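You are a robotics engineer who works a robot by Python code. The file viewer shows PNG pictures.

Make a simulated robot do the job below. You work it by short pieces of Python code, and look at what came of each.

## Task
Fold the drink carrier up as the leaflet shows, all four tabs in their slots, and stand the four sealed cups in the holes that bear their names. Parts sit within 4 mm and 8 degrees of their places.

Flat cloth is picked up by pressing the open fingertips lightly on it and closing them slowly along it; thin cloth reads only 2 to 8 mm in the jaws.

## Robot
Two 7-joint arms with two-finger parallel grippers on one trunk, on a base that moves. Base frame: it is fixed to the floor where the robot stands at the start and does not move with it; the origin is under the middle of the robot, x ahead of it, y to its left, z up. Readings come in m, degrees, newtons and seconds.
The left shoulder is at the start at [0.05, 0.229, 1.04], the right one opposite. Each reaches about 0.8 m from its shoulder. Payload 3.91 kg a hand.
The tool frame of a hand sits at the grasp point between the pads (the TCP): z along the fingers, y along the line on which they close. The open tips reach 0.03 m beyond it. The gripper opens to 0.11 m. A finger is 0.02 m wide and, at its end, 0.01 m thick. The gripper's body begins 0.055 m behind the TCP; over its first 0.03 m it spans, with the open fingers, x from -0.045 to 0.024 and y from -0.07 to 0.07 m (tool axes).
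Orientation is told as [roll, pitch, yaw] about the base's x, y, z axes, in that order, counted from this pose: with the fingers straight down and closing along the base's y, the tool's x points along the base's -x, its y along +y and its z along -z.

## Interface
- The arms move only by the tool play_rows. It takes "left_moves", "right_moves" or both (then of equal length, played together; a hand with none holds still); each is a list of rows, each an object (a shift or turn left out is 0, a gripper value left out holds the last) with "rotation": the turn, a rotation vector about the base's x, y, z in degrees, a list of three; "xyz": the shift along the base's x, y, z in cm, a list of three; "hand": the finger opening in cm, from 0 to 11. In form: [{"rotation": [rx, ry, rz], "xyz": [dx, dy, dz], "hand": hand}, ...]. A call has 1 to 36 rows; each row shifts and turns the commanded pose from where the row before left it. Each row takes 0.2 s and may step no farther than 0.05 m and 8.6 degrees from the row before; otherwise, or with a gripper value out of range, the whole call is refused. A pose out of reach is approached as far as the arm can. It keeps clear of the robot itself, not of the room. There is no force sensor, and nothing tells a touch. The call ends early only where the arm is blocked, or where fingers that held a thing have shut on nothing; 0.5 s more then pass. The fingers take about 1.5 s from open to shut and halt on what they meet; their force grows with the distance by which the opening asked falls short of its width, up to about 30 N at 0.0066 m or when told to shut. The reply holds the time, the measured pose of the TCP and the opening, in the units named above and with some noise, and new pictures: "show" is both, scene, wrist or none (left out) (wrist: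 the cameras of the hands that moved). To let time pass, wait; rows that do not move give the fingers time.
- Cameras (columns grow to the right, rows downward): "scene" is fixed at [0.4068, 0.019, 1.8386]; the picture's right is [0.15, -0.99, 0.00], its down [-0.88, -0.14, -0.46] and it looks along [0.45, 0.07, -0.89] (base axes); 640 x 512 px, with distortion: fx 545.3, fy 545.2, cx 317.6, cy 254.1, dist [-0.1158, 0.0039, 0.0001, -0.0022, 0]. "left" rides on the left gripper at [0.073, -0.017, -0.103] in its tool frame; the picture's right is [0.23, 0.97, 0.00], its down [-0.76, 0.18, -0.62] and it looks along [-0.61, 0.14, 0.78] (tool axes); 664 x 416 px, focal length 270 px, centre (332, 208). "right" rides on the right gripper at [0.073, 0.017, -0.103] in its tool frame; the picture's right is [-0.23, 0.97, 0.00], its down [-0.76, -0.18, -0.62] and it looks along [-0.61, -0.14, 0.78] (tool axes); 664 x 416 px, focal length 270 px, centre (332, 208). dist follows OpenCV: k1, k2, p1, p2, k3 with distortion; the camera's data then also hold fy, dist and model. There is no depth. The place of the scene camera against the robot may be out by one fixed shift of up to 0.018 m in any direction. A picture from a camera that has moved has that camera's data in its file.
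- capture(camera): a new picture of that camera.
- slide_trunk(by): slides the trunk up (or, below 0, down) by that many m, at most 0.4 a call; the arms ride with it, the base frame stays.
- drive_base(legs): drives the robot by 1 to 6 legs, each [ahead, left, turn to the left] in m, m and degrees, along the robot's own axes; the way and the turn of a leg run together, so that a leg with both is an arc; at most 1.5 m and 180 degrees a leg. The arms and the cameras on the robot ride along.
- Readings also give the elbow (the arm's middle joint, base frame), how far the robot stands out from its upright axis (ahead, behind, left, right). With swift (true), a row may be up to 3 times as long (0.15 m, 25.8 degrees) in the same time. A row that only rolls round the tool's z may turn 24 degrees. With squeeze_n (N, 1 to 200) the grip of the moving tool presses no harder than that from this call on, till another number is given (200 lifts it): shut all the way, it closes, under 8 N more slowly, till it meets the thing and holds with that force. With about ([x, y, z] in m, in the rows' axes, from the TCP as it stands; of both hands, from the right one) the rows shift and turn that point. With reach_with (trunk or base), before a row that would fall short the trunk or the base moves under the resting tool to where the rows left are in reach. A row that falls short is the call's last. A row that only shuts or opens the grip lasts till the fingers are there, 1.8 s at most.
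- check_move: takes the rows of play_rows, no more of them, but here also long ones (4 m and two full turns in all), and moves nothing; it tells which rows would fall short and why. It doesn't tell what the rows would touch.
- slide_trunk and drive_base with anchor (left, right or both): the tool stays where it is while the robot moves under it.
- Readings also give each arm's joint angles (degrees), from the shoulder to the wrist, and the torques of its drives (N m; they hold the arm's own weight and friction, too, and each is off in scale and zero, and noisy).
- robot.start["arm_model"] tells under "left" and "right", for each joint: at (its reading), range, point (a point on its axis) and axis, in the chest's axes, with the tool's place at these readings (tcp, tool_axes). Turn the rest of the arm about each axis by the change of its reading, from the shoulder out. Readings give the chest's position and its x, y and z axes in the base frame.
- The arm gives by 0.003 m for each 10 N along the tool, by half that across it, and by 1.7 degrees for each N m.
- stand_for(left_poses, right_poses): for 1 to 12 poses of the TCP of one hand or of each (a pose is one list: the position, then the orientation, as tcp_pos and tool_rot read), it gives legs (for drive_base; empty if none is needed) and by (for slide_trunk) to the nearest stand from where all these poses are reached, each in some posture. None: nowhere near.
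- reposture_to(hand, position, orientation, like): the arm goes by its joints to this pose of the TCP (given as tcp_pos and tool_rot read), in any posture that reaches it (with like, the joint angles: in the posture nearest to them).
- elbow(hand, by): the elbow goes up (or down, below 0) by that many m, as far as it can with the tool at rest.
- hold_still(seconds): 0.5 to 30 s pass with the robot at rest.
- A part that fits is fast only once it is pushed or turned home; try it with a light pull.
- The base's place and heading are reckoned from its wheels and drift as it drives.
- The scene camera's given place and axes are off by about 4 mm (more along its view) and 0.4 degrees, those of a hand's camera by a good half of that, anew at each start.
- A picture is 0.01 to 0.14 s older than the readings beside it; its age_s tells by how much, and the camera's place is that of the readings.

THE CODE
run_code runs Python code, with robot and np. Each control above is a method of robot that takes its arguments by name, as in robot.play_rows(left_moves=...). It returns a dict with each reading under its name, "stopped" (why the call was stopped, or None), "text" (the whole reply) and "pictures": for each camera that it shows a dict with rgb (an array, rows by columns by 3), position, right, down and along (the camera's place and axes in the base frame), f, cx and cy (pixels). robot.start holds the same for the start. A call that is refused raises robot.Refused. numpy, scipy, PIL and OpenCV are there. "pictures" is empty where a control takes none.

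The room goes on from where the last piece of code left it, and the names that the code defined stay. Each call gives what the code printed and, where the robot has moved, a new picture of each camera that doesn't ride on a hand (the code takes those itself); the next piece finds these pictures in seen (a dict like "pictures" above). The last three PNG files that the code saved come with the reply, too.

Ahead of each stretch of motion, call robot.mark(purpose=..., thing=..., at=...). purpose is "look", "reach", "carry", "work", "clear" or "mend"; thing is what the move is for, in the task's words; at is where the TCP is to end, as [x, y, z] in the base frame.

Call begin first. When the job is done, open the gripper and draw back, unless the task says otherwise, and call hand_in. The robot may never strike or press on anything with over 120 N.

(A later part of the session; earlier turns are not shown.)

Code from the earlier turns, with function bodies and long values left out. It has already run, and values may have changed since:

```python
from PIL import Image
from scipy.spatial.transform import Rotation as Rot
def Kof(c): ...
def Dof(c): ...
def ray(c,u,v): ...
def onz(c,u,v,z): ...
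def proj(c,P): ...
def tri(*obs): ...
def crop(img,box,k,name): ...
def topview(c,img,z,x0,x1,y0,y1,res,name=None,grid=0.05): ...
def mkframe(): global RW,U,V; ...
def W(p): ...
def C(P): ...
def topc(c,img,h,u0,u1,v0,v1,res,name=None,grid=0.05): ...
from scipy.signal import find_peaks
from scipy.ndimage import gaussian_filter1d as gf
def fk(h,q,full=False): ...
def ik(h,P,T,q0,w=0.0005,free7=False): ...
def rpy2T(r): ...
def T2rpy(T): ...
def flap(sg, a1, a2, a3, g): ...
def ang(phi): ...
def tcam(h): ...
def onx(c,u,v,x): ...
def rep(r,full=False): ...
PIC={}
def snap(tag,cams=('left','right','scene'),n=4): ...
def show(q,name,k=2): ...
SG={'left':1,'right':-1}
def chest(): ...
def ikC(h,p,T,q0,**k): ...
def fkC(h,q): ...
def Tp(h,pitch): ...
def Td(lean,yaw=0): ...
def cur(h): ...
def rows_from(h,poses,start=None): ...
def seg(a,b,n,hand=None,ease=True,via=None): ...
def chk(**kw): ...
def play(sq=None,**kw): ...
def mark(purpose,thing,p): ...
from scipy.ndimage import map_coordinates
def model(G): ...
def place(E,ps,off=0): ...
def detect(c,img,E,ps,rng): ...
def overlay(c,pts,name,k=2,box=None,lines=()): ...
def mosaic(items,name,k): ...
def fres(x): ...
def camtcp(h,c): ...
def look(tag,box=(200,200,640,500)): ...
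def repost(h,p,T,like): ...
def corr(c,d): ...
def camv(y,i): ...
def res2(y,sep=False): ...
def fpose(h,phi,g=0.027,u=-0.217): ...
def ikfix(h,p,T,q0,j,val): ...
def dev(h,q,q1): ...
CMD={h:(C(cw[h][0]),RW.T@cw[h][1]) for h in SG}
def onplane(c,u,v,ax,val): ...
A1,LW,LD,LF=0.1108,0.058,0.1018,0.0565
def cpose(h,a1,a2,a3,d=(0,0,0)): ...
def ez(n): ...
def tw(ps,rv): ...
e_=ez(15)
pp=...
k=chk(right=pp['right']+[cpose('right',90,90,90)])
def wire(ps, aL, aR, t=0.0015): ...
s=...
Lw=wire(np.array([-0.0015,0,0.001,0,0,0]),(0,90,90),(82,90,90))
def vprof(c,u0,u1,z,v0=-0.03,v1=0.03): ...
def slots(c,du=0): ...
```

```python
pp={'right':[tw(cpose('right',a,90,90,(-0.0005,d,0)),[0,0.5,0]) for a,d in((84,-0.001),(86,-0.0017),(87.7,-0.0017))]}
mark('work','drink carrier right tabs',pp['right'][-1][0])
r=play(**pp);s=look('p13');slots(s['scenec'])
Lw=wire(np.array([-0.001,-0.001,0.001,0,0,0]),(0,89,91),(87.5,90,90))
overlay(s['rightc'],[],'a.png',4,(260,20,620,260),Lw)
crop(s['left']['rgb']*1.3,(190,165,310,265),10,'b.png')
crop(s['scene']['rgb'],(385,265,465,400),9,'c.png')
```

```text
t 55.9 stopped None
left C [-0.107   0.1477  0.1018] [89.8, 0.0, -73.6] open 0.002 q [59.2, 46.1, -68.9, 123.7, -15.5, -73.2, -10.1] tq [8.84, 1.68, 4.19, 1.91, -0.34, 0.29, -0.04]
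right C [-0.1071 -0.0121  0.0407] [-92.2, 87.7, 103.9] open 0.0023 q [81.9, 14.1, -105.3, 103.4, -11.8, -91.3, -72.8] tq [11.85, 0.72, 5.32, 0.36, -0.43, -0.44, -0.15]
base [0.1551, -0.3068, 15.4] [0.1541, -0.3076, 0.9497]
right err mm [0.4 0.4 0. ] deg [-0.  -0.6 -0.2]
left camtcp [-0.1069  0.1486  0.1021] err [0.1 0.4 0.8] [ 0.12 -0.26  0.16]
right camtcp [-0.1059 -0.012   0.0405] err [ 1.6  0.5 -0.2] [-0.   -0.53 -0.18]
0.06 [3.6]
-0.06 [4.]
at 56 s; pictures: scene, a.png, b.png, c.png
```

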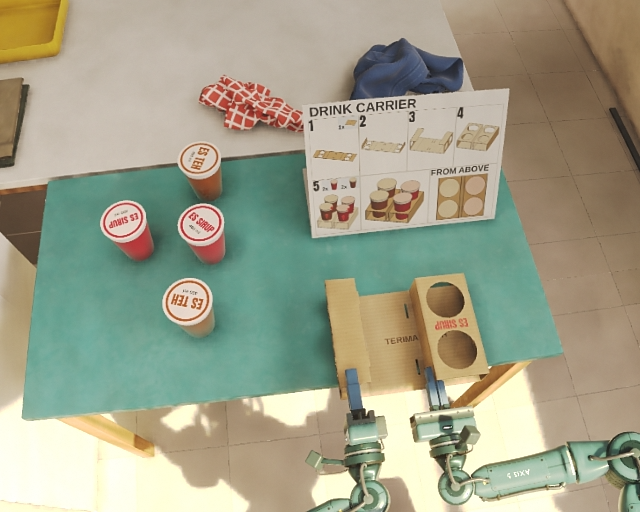

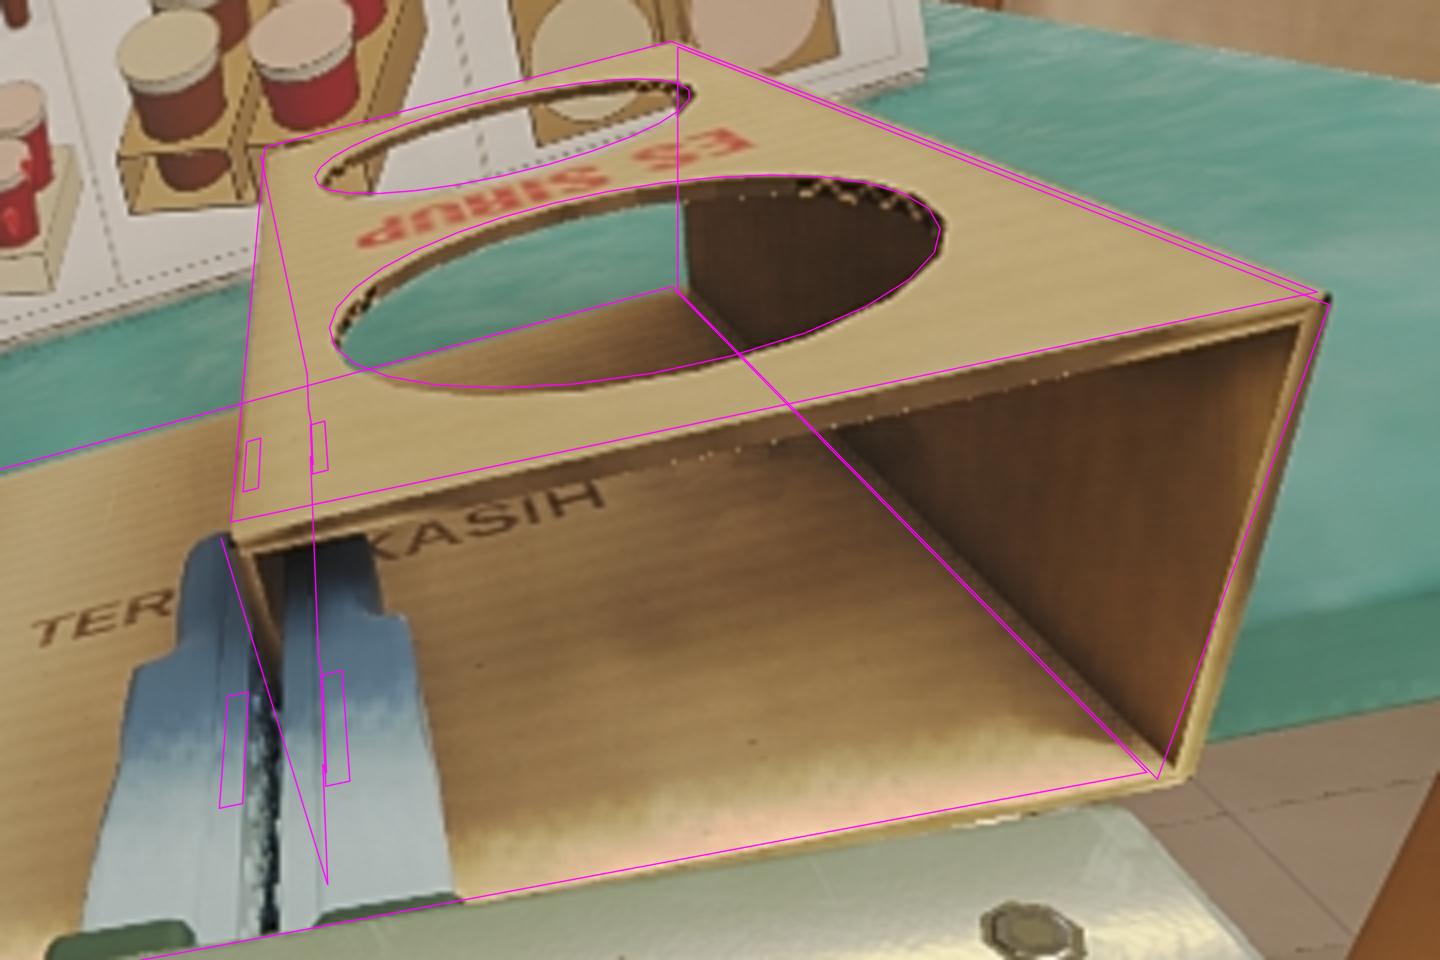

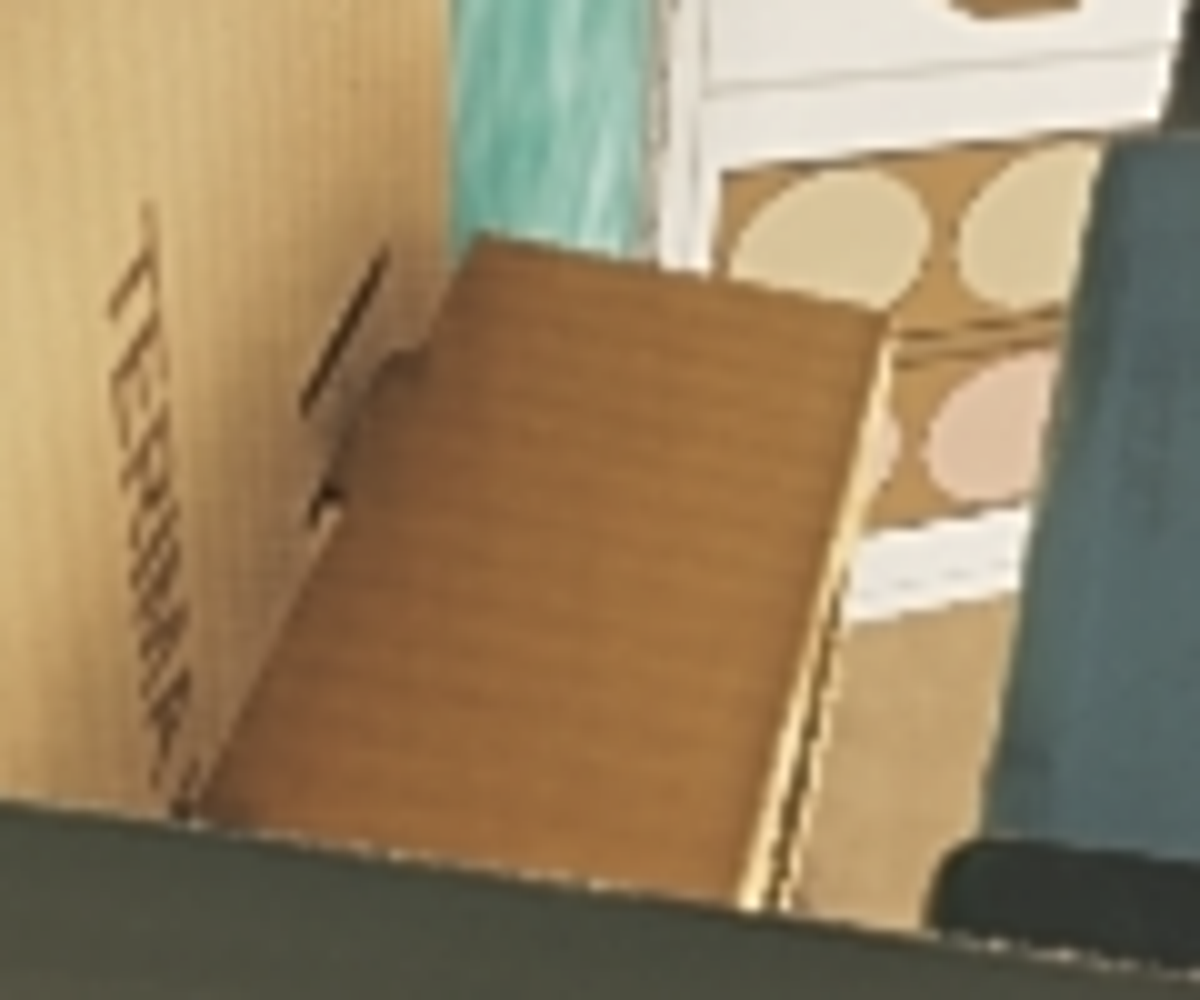

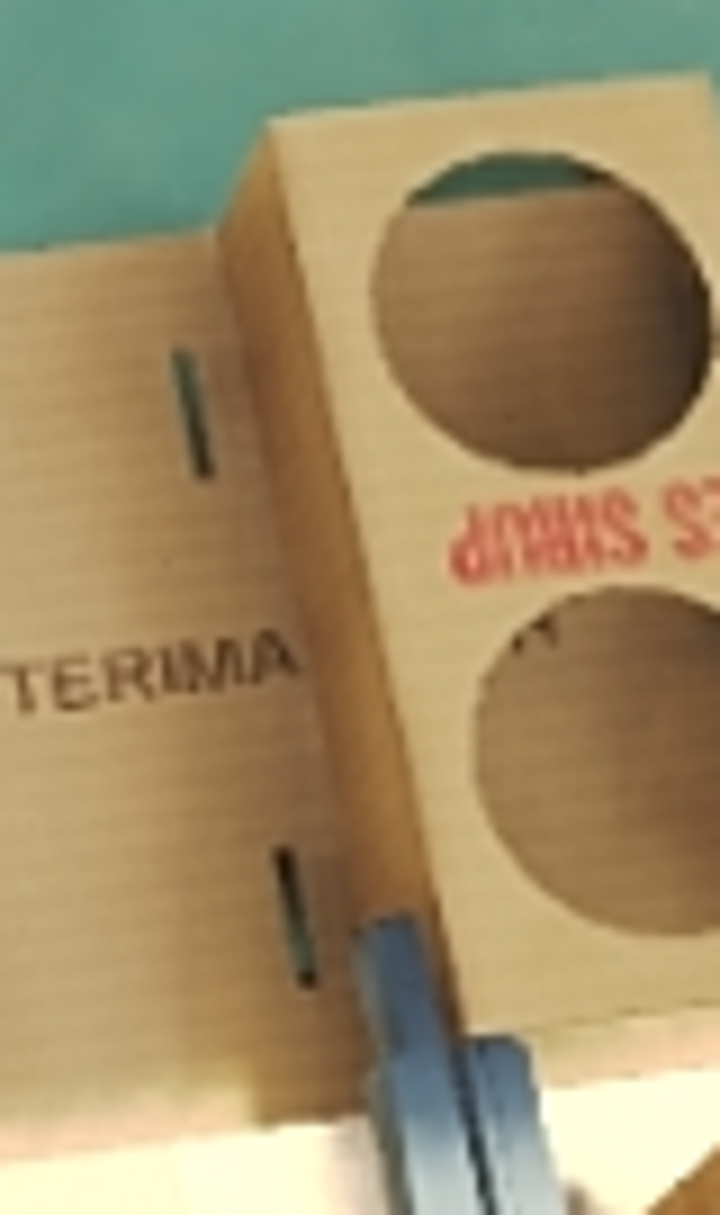

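```python
Lw=wire(np.array([-0.001,-0.005,0.0012,0,0,0]),(0,87,93),(91.4,86.3,90))
overlay(s['rightc'],[],'a.png',4,(260,20,620,260),Lw)
def stack(names,out,ax=1):
    ims=[np.array(Image.open(n)) for n in names];Image.fromarray(np.concatenate(ims,ax)).save(out)
c=dict(s['leftc']);c['rgb']=c['rgb']*1.4
overlay(c,[],'t1.png',16,(205,180,250,250),Lw);overlay(c,[],'t2.png',16,(205,180,250,250));
c=dict(s['scenec']);c['rgb']=c['rgb']*1.2
overlay(c,[],'t3.png',10,(390,270,450,395),Lw);overlay(c,[],'t4.png',10,(390,270,450,395));
overlay(s['rightc'],[],'a.png',4,(260,20,620,260),Lw);stack(['t1.png','t2.png'],'b.png');stack(['t3.png','t4.png'],'c.png')
```

```text
at 56 s; pictures: a.png, b.png, c.png
```

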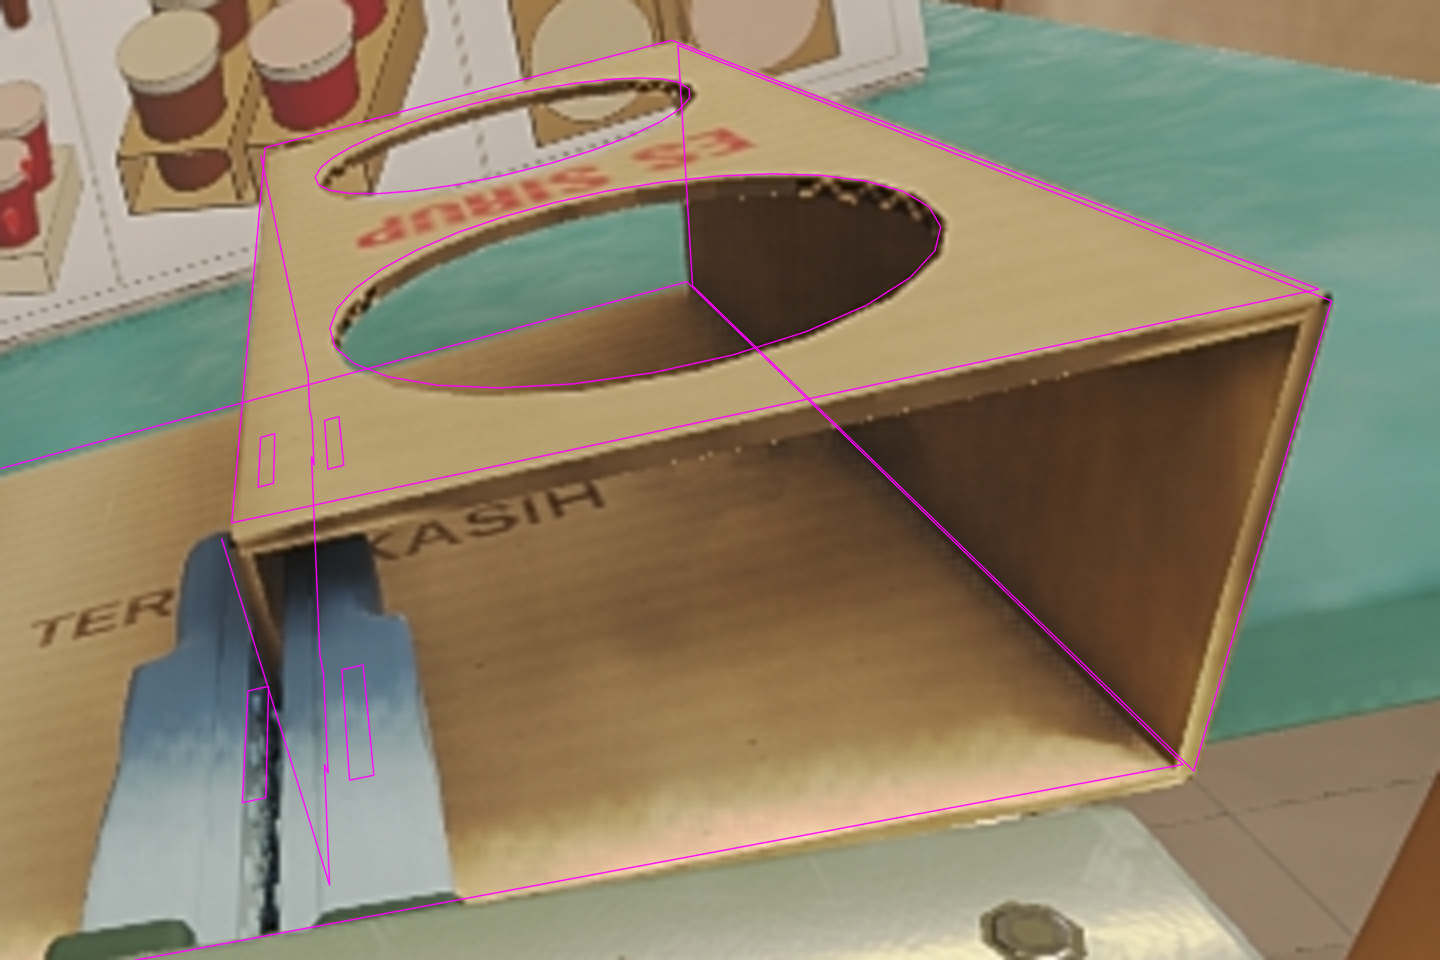

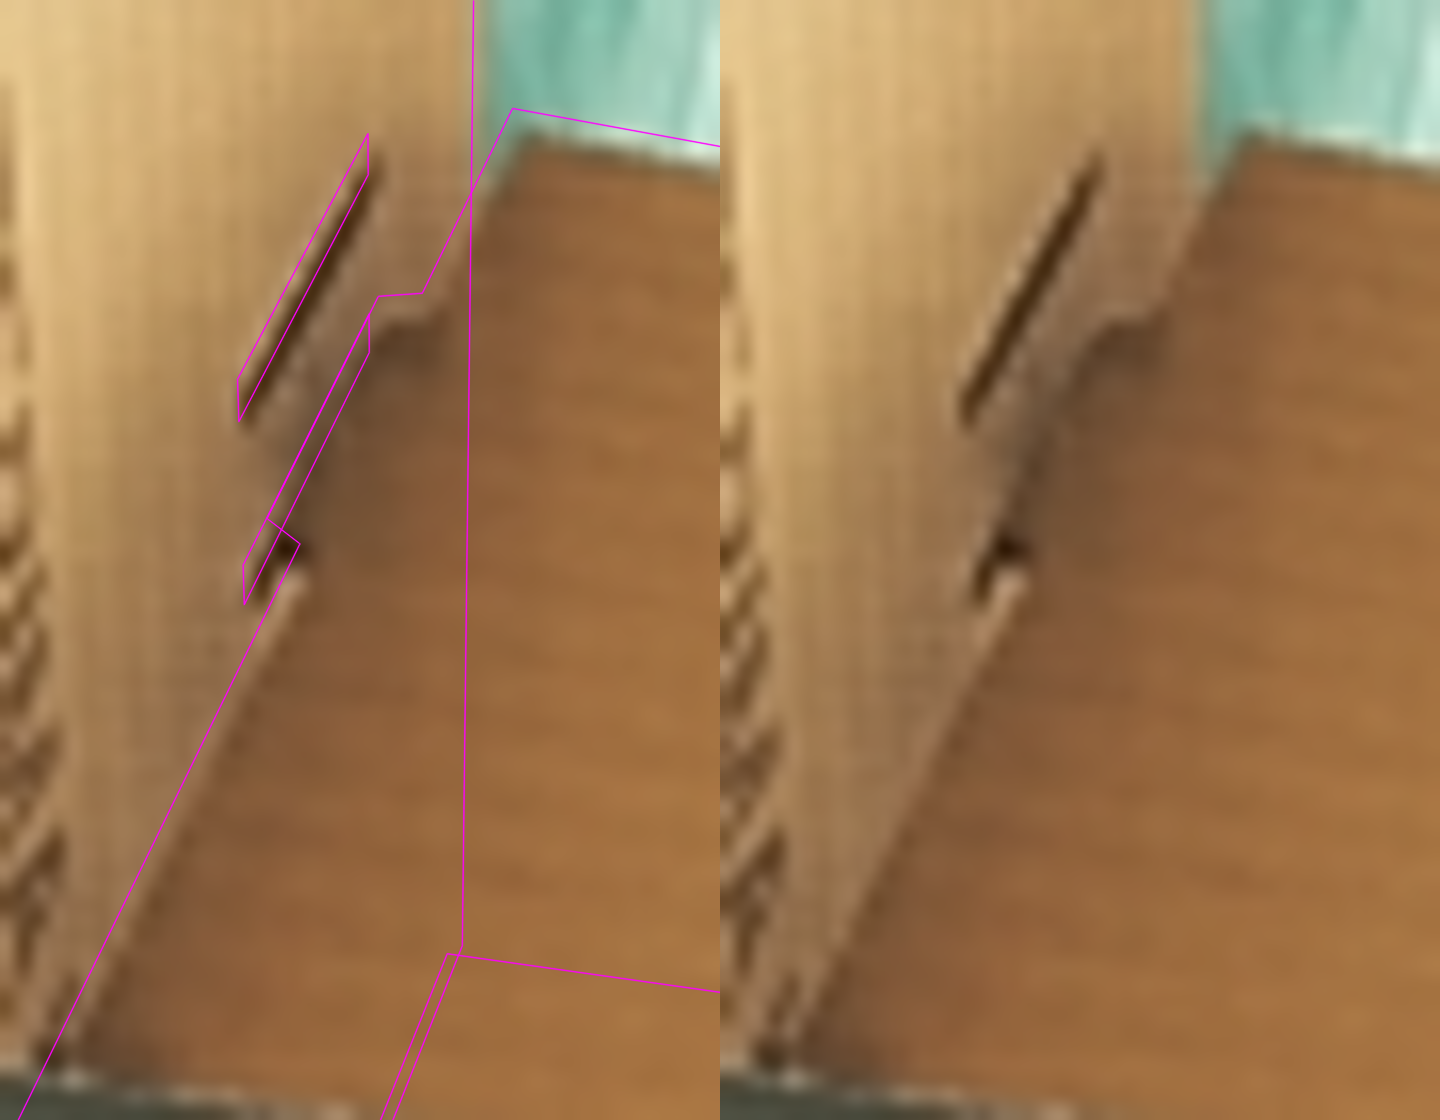

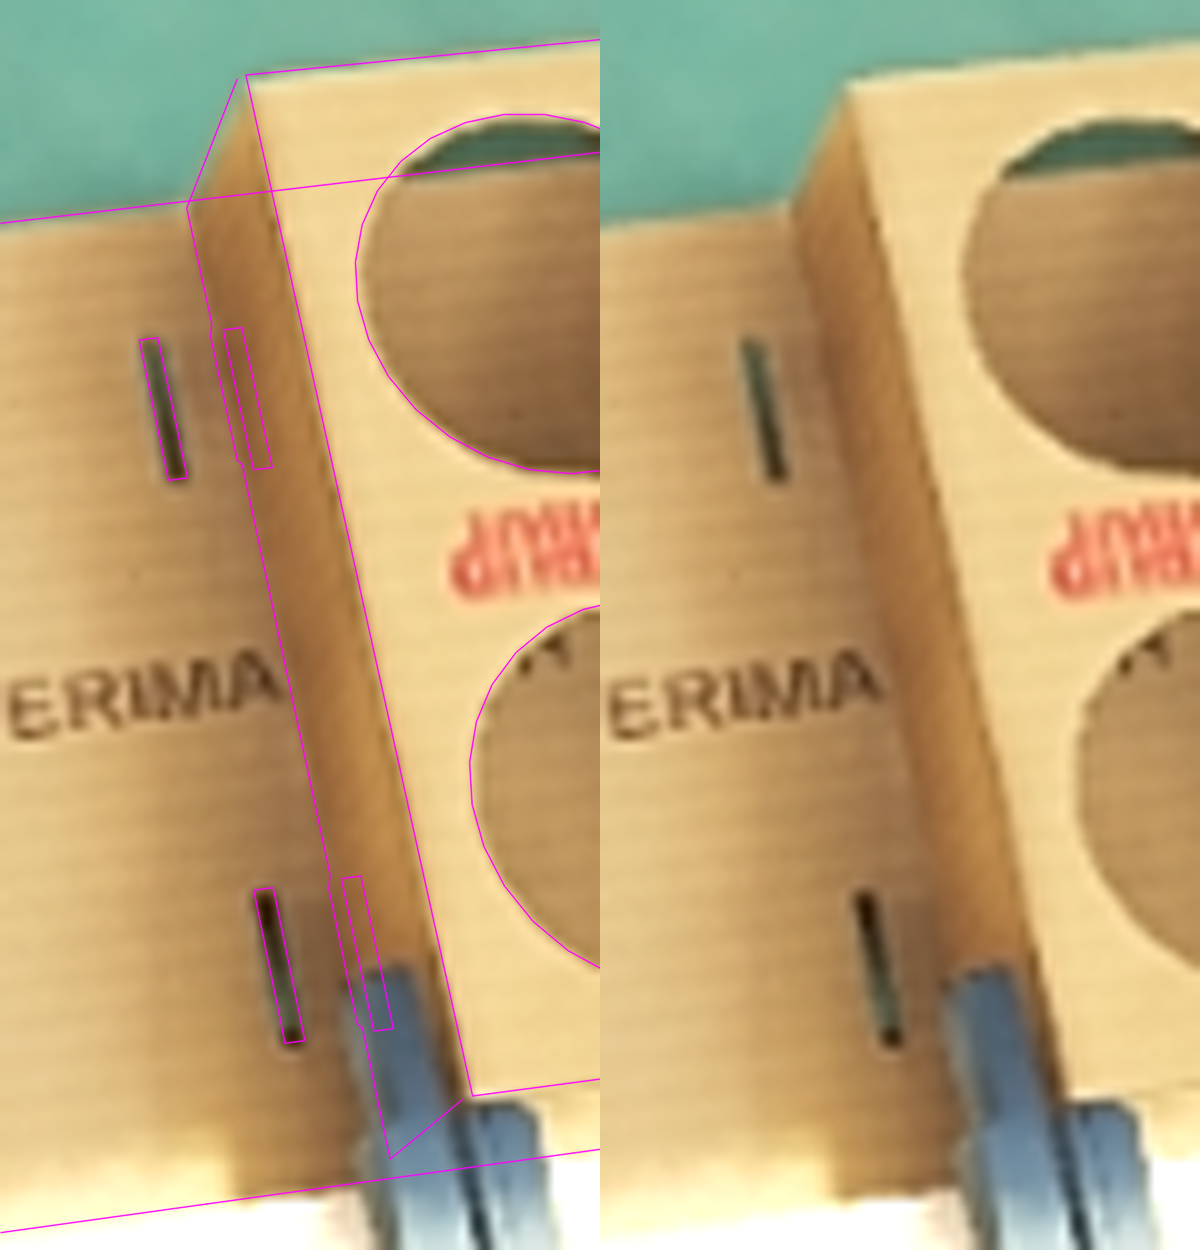

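```python
pp={'right':[tw(cpose('right',91.4,86.2,a,(-0.0008,-0.0054,0)),[0,0.5,0]) for a in(91.7,93.3)]}
print(CMD['right'][0],pp['right'][-1][0])
mark('work','drink carrier right tabs',pp['right'][-1][0])
r=play(**pp);s=look('p14');slots(s['scenec'])
def three(s,Lw):
    c=dict(s['leftc']);c['rgb']=c['rgb']*1.4
    overlay(c,[],'t1.png',16,(205,180,250,250),Lw);overlay(c,[],'t2.png',16,(205,180,250,250));
    c=dict(s['scenec']);c['rgb']=c['rgb']*1.2
    overlay(c,[],'t3.png',10,(390,270,450,395),Lw);overlay(c,[],'t4.png',10,(390,270,450,395));
    overlay(s['rightc'],[],'a.png',4,(260,20,620,260),Lw);stack(['t1.png','t2.png'],'b.png');stack(['t3.png','t4.png'],'c.png')
three(s,wire(np.array([-0.001,-0.005,0.0012,0,0,0]),(0,87,93),(91.4,86.2,93.3)))
```

```text
[-0.1075 -0.0125  0.0407] [-0.1078 -0.0137  0.0408]
t 56.8 stopped None
left C [-0.1072  0.1487  0.1029] [89.9, -0.1, -73.8] open 0.002 q [59.0, 46.3, -68.9, 123.7, -15.6, -72.8, -9.8] tq [9.28, 1.25, 4.93, 1.8, -0.63, 0.08, -0.15]
right C [-0.1083 -0.0134  0.0423] [59.0, 89.3, -104.6] open 0.0047 q [82.9, 14.5, -105.8, 104.0, -10.6, -91.2, -75.4] tq [11.15, 0.48, 4.48, 0.37, -0.25, -0.4, -0.54]
base [0.1551, -0.3068, 15.4] [0.1542, -0.3077, 0.9497]
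right err mm [-0.5  0.3  1.4] deg [ 0.3 -0.1  0.1]
left camtcp [-0.1073  0.1471  0.1011] err [-0.3 -1.1 -0.2] [-0.06 -0.26 -0.2 ]
right camtcp [-0.1062 -0.0138  0.0418] err [ 1.6 -0.1  1. ] [ 0.48 -0.1  -0.09]
0.06 [-10.3]
-0.06 [-9.2]
at 57 s; pictures: scene, a.png, b.png, c.png
```

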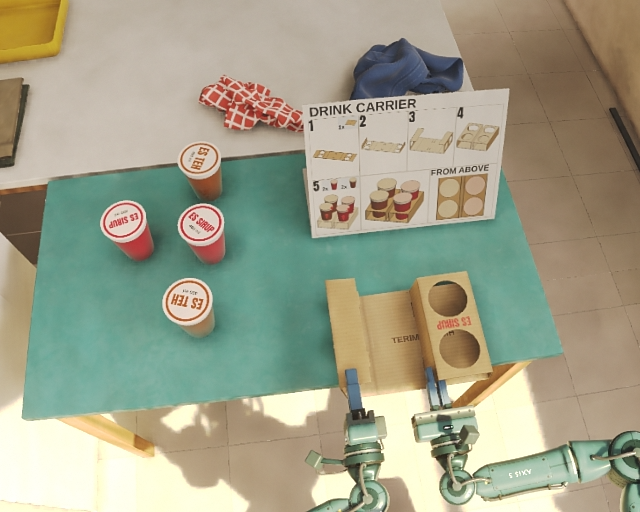

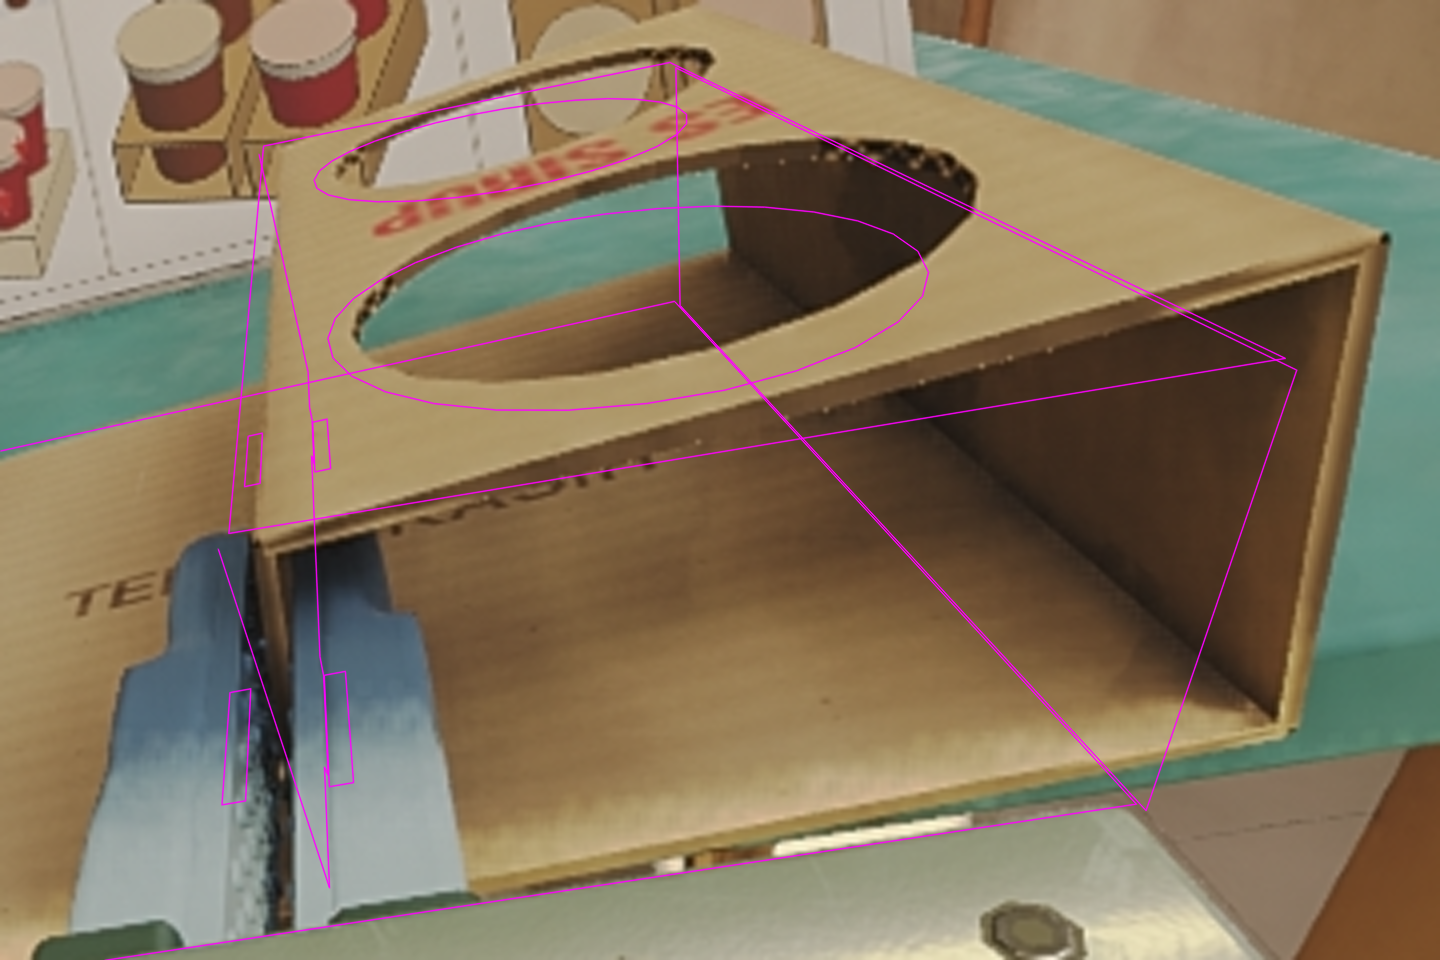

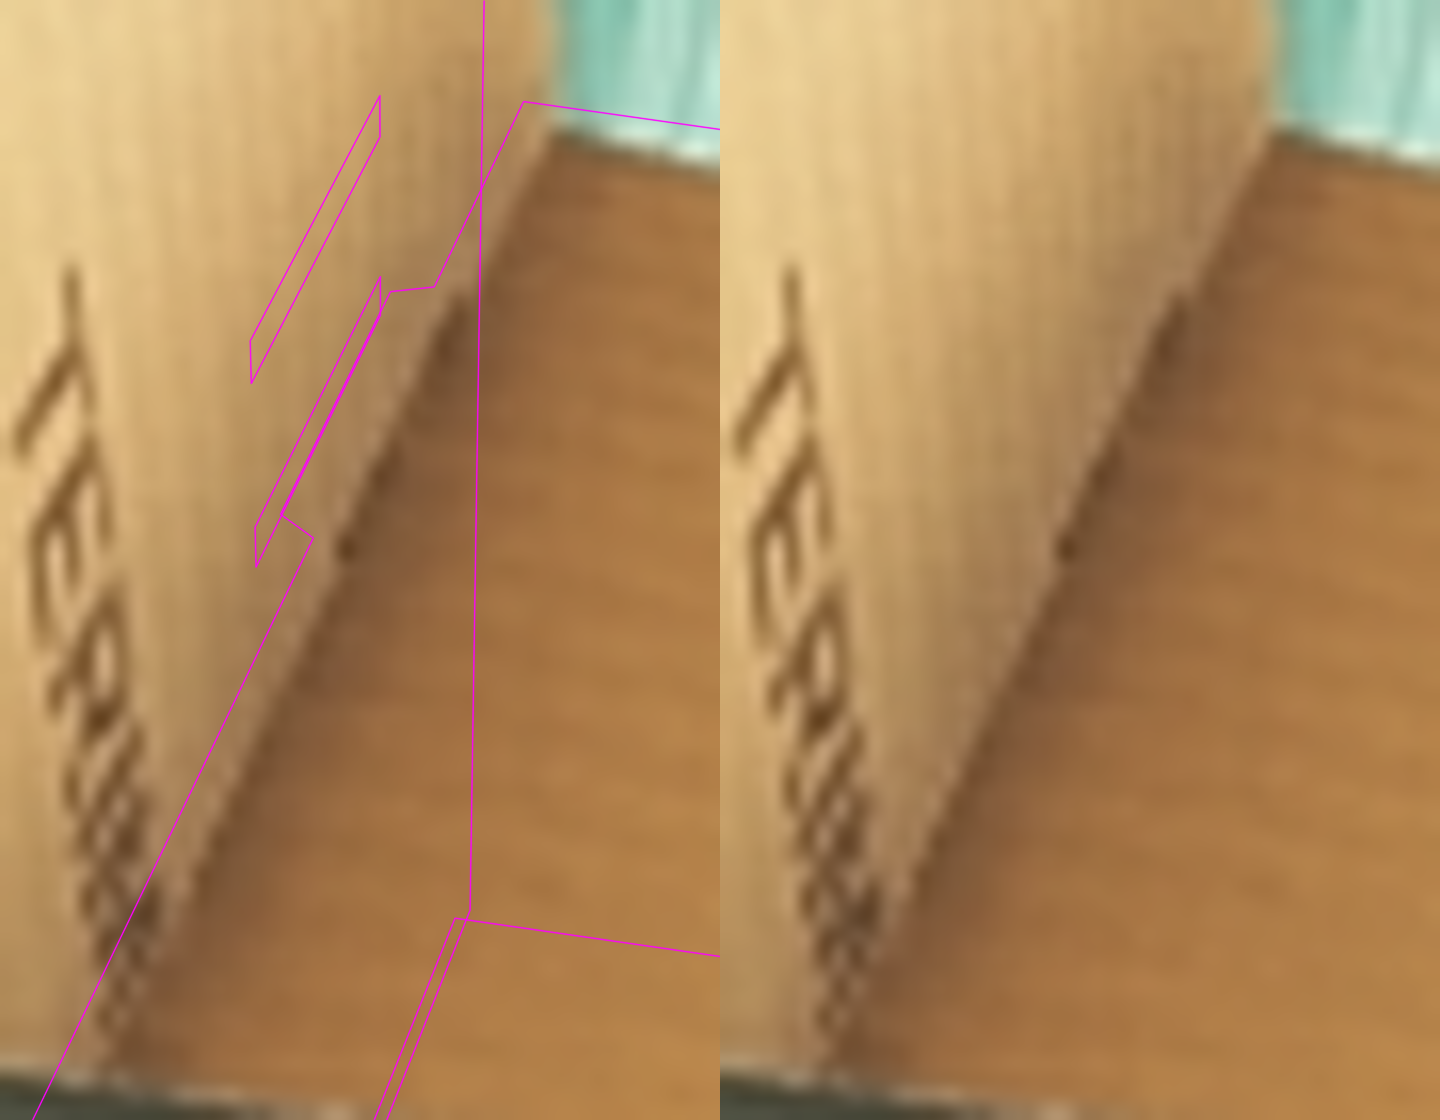

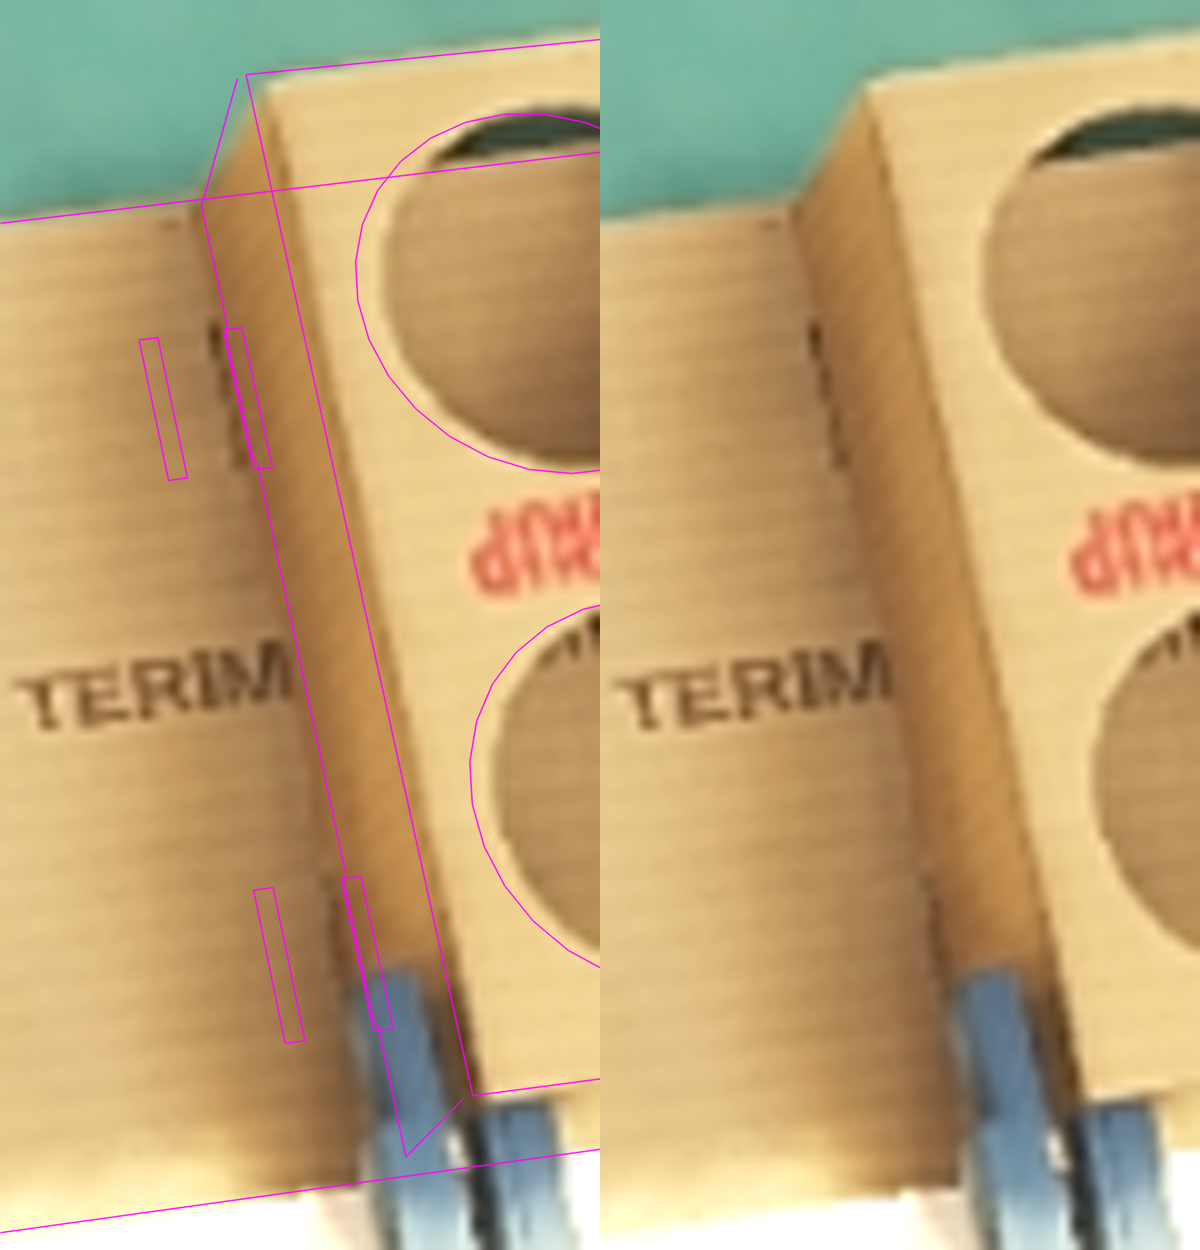

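```python
s=look('p15');slots(s['scenec'])
crop(s['scene']['rgb'],(310,250,510,420),7,'c.png')
```

```text
left camtcp [-0.1073  0.1471  0.1011] err [-0.3 -1.1 -0.2] [-0.06 -0.26 -0.2 ]
right camtcp [-0.1062 -0.0138  0.0418] err [ 1.6 -0.1  1. ] [ 0.48 -0.1  -0.09]
0.06 [-10.3]
-0.06 [-9.2]
at 57 s; pictures: a.png, b.png, c.png
```

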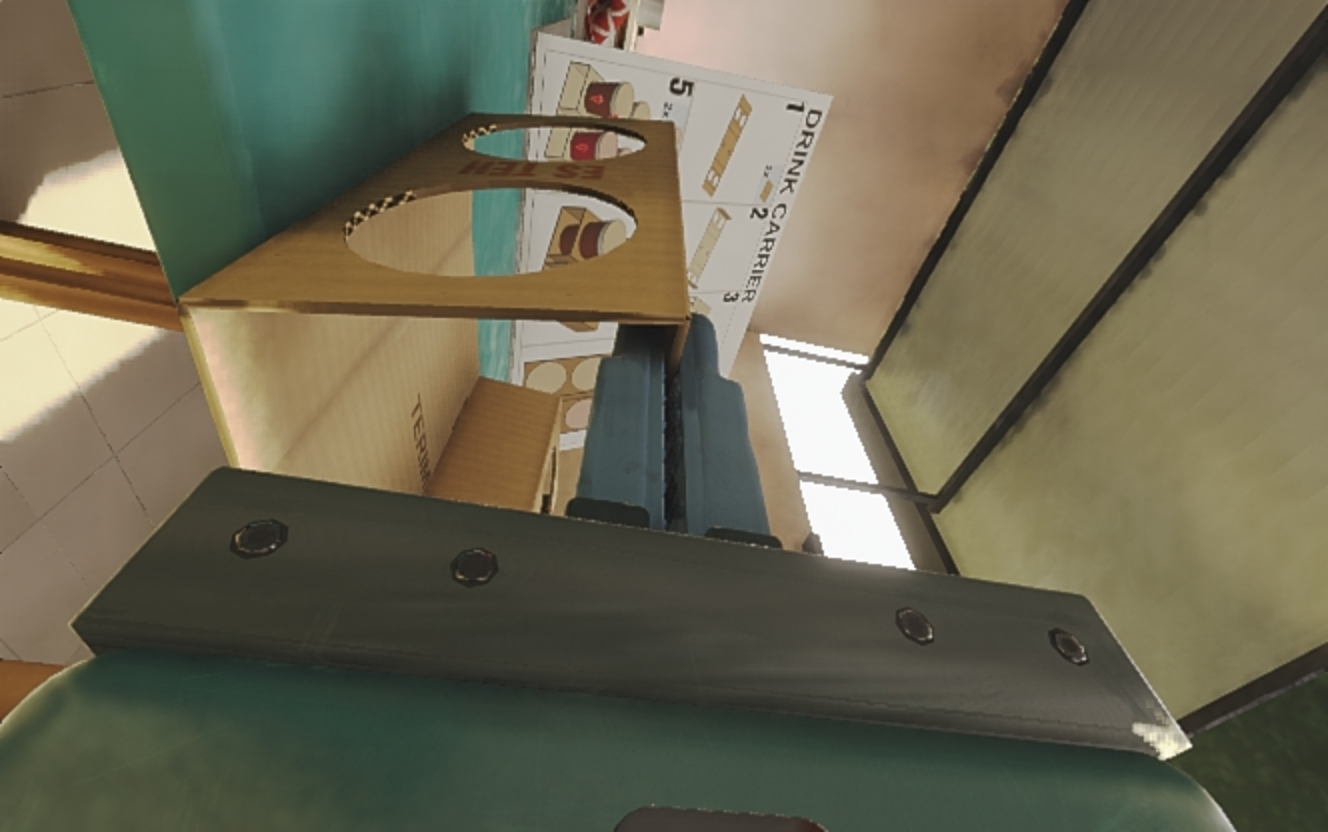

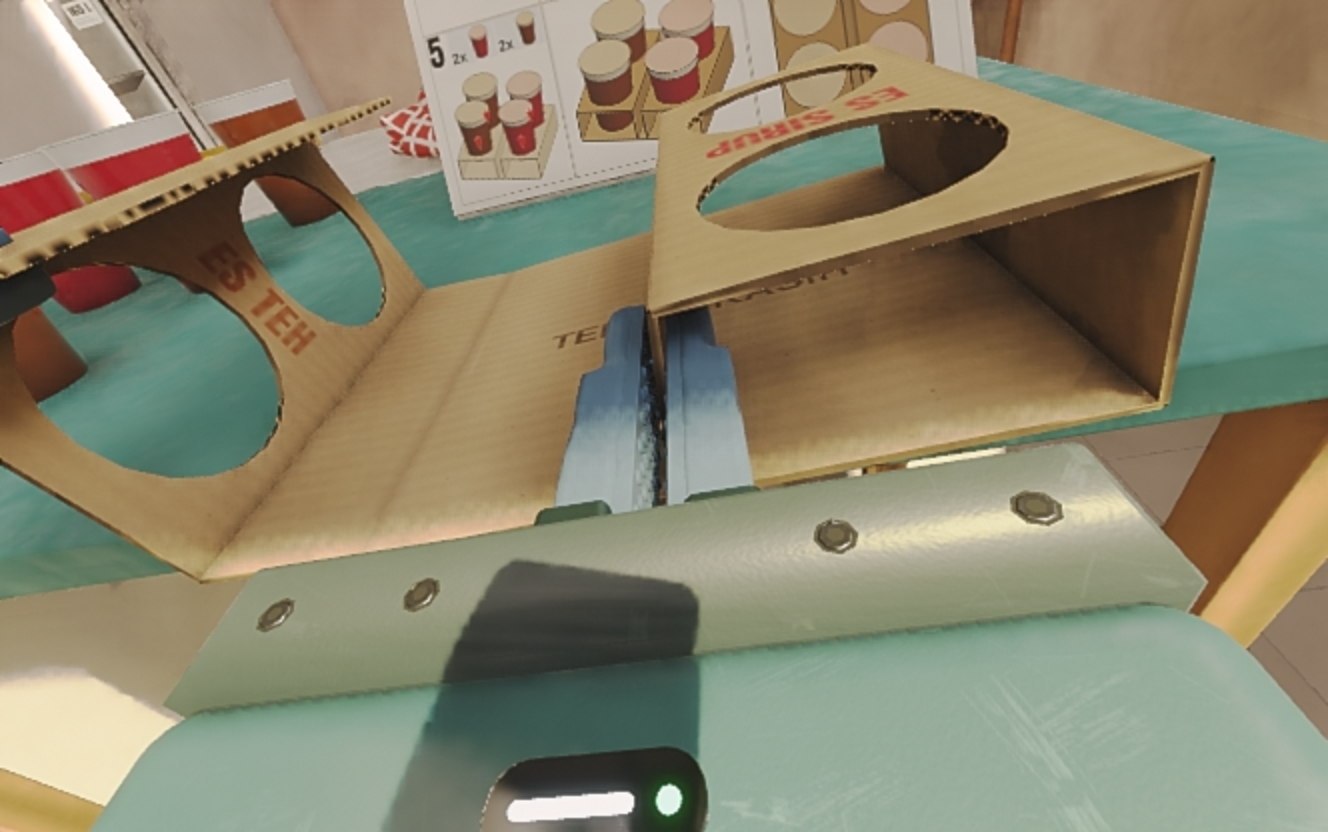

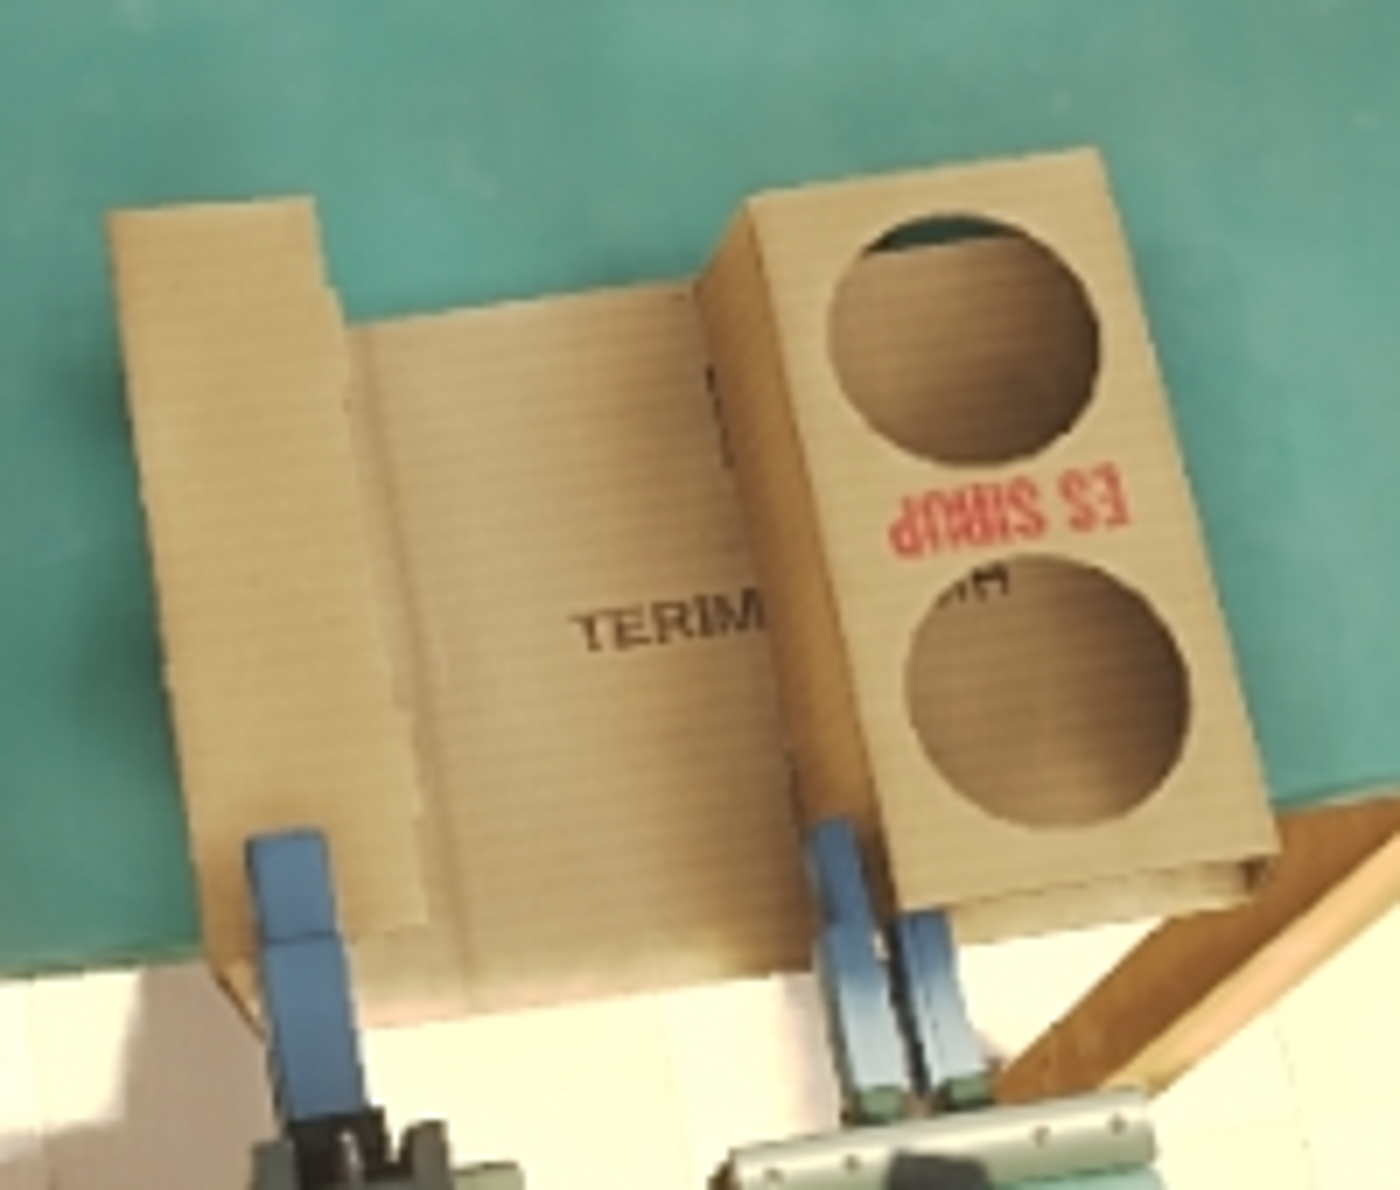

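```python
tg=tw(cpose('right',82,90,90,(0,0.001,0)),[0,0.4,0])
pp={'right':seg(CMD['right'],tg,5)}
mark('mend','drink carrier right tabs',tg[0])
r=play(**pp);s=look('p16');slots(s['scenec'])
crop(s['scene']['rgb'],(310,250,510,420),7,'c.png')
```

```text
t 58.4 stopped None
left C [-0.1071  0.1486  0.1032] [89.9, -0.1, -73.8] open 0.002 q [59.1, 46.2, -68.8, 123.7, -15.6, -72.9, -9.9] tq [9.6, 1.88, 4.63, 1.66, -0.49, 0.16, -0.15]
right C [-0.108  -0.0136  0.0516] [-87.7, 82.0, 108.5] open 0.0022 q [81.2, 15.1, -102.5, 104.5, -11.7, -90.9, -69.9] tq [12.12, 0.28, 5.92, 0.22, -0.88, -0.48, -0.14]
base [0.1551, -0.3068, 15.4] [0.1543, -0.3076, 0.9497]
right err mm [-1.   0.6  1.2] deg [-0.  -0.1 -0.1]
left camtcp [-0.1072  0.147   0.1014] err [-0.2 -1.2  0.1] [-0.05 -0.28 -0.14]
right camtcp [-0.1063 -0.0146  0.0503] err [ 0.7 -0.4 -0.2] [-0.04 -0.09 -0.21]
0.06 [-12.9]
-0.06 [-22.7]
at 58 s; pictures: scene, a.png, b.png, c.png
```

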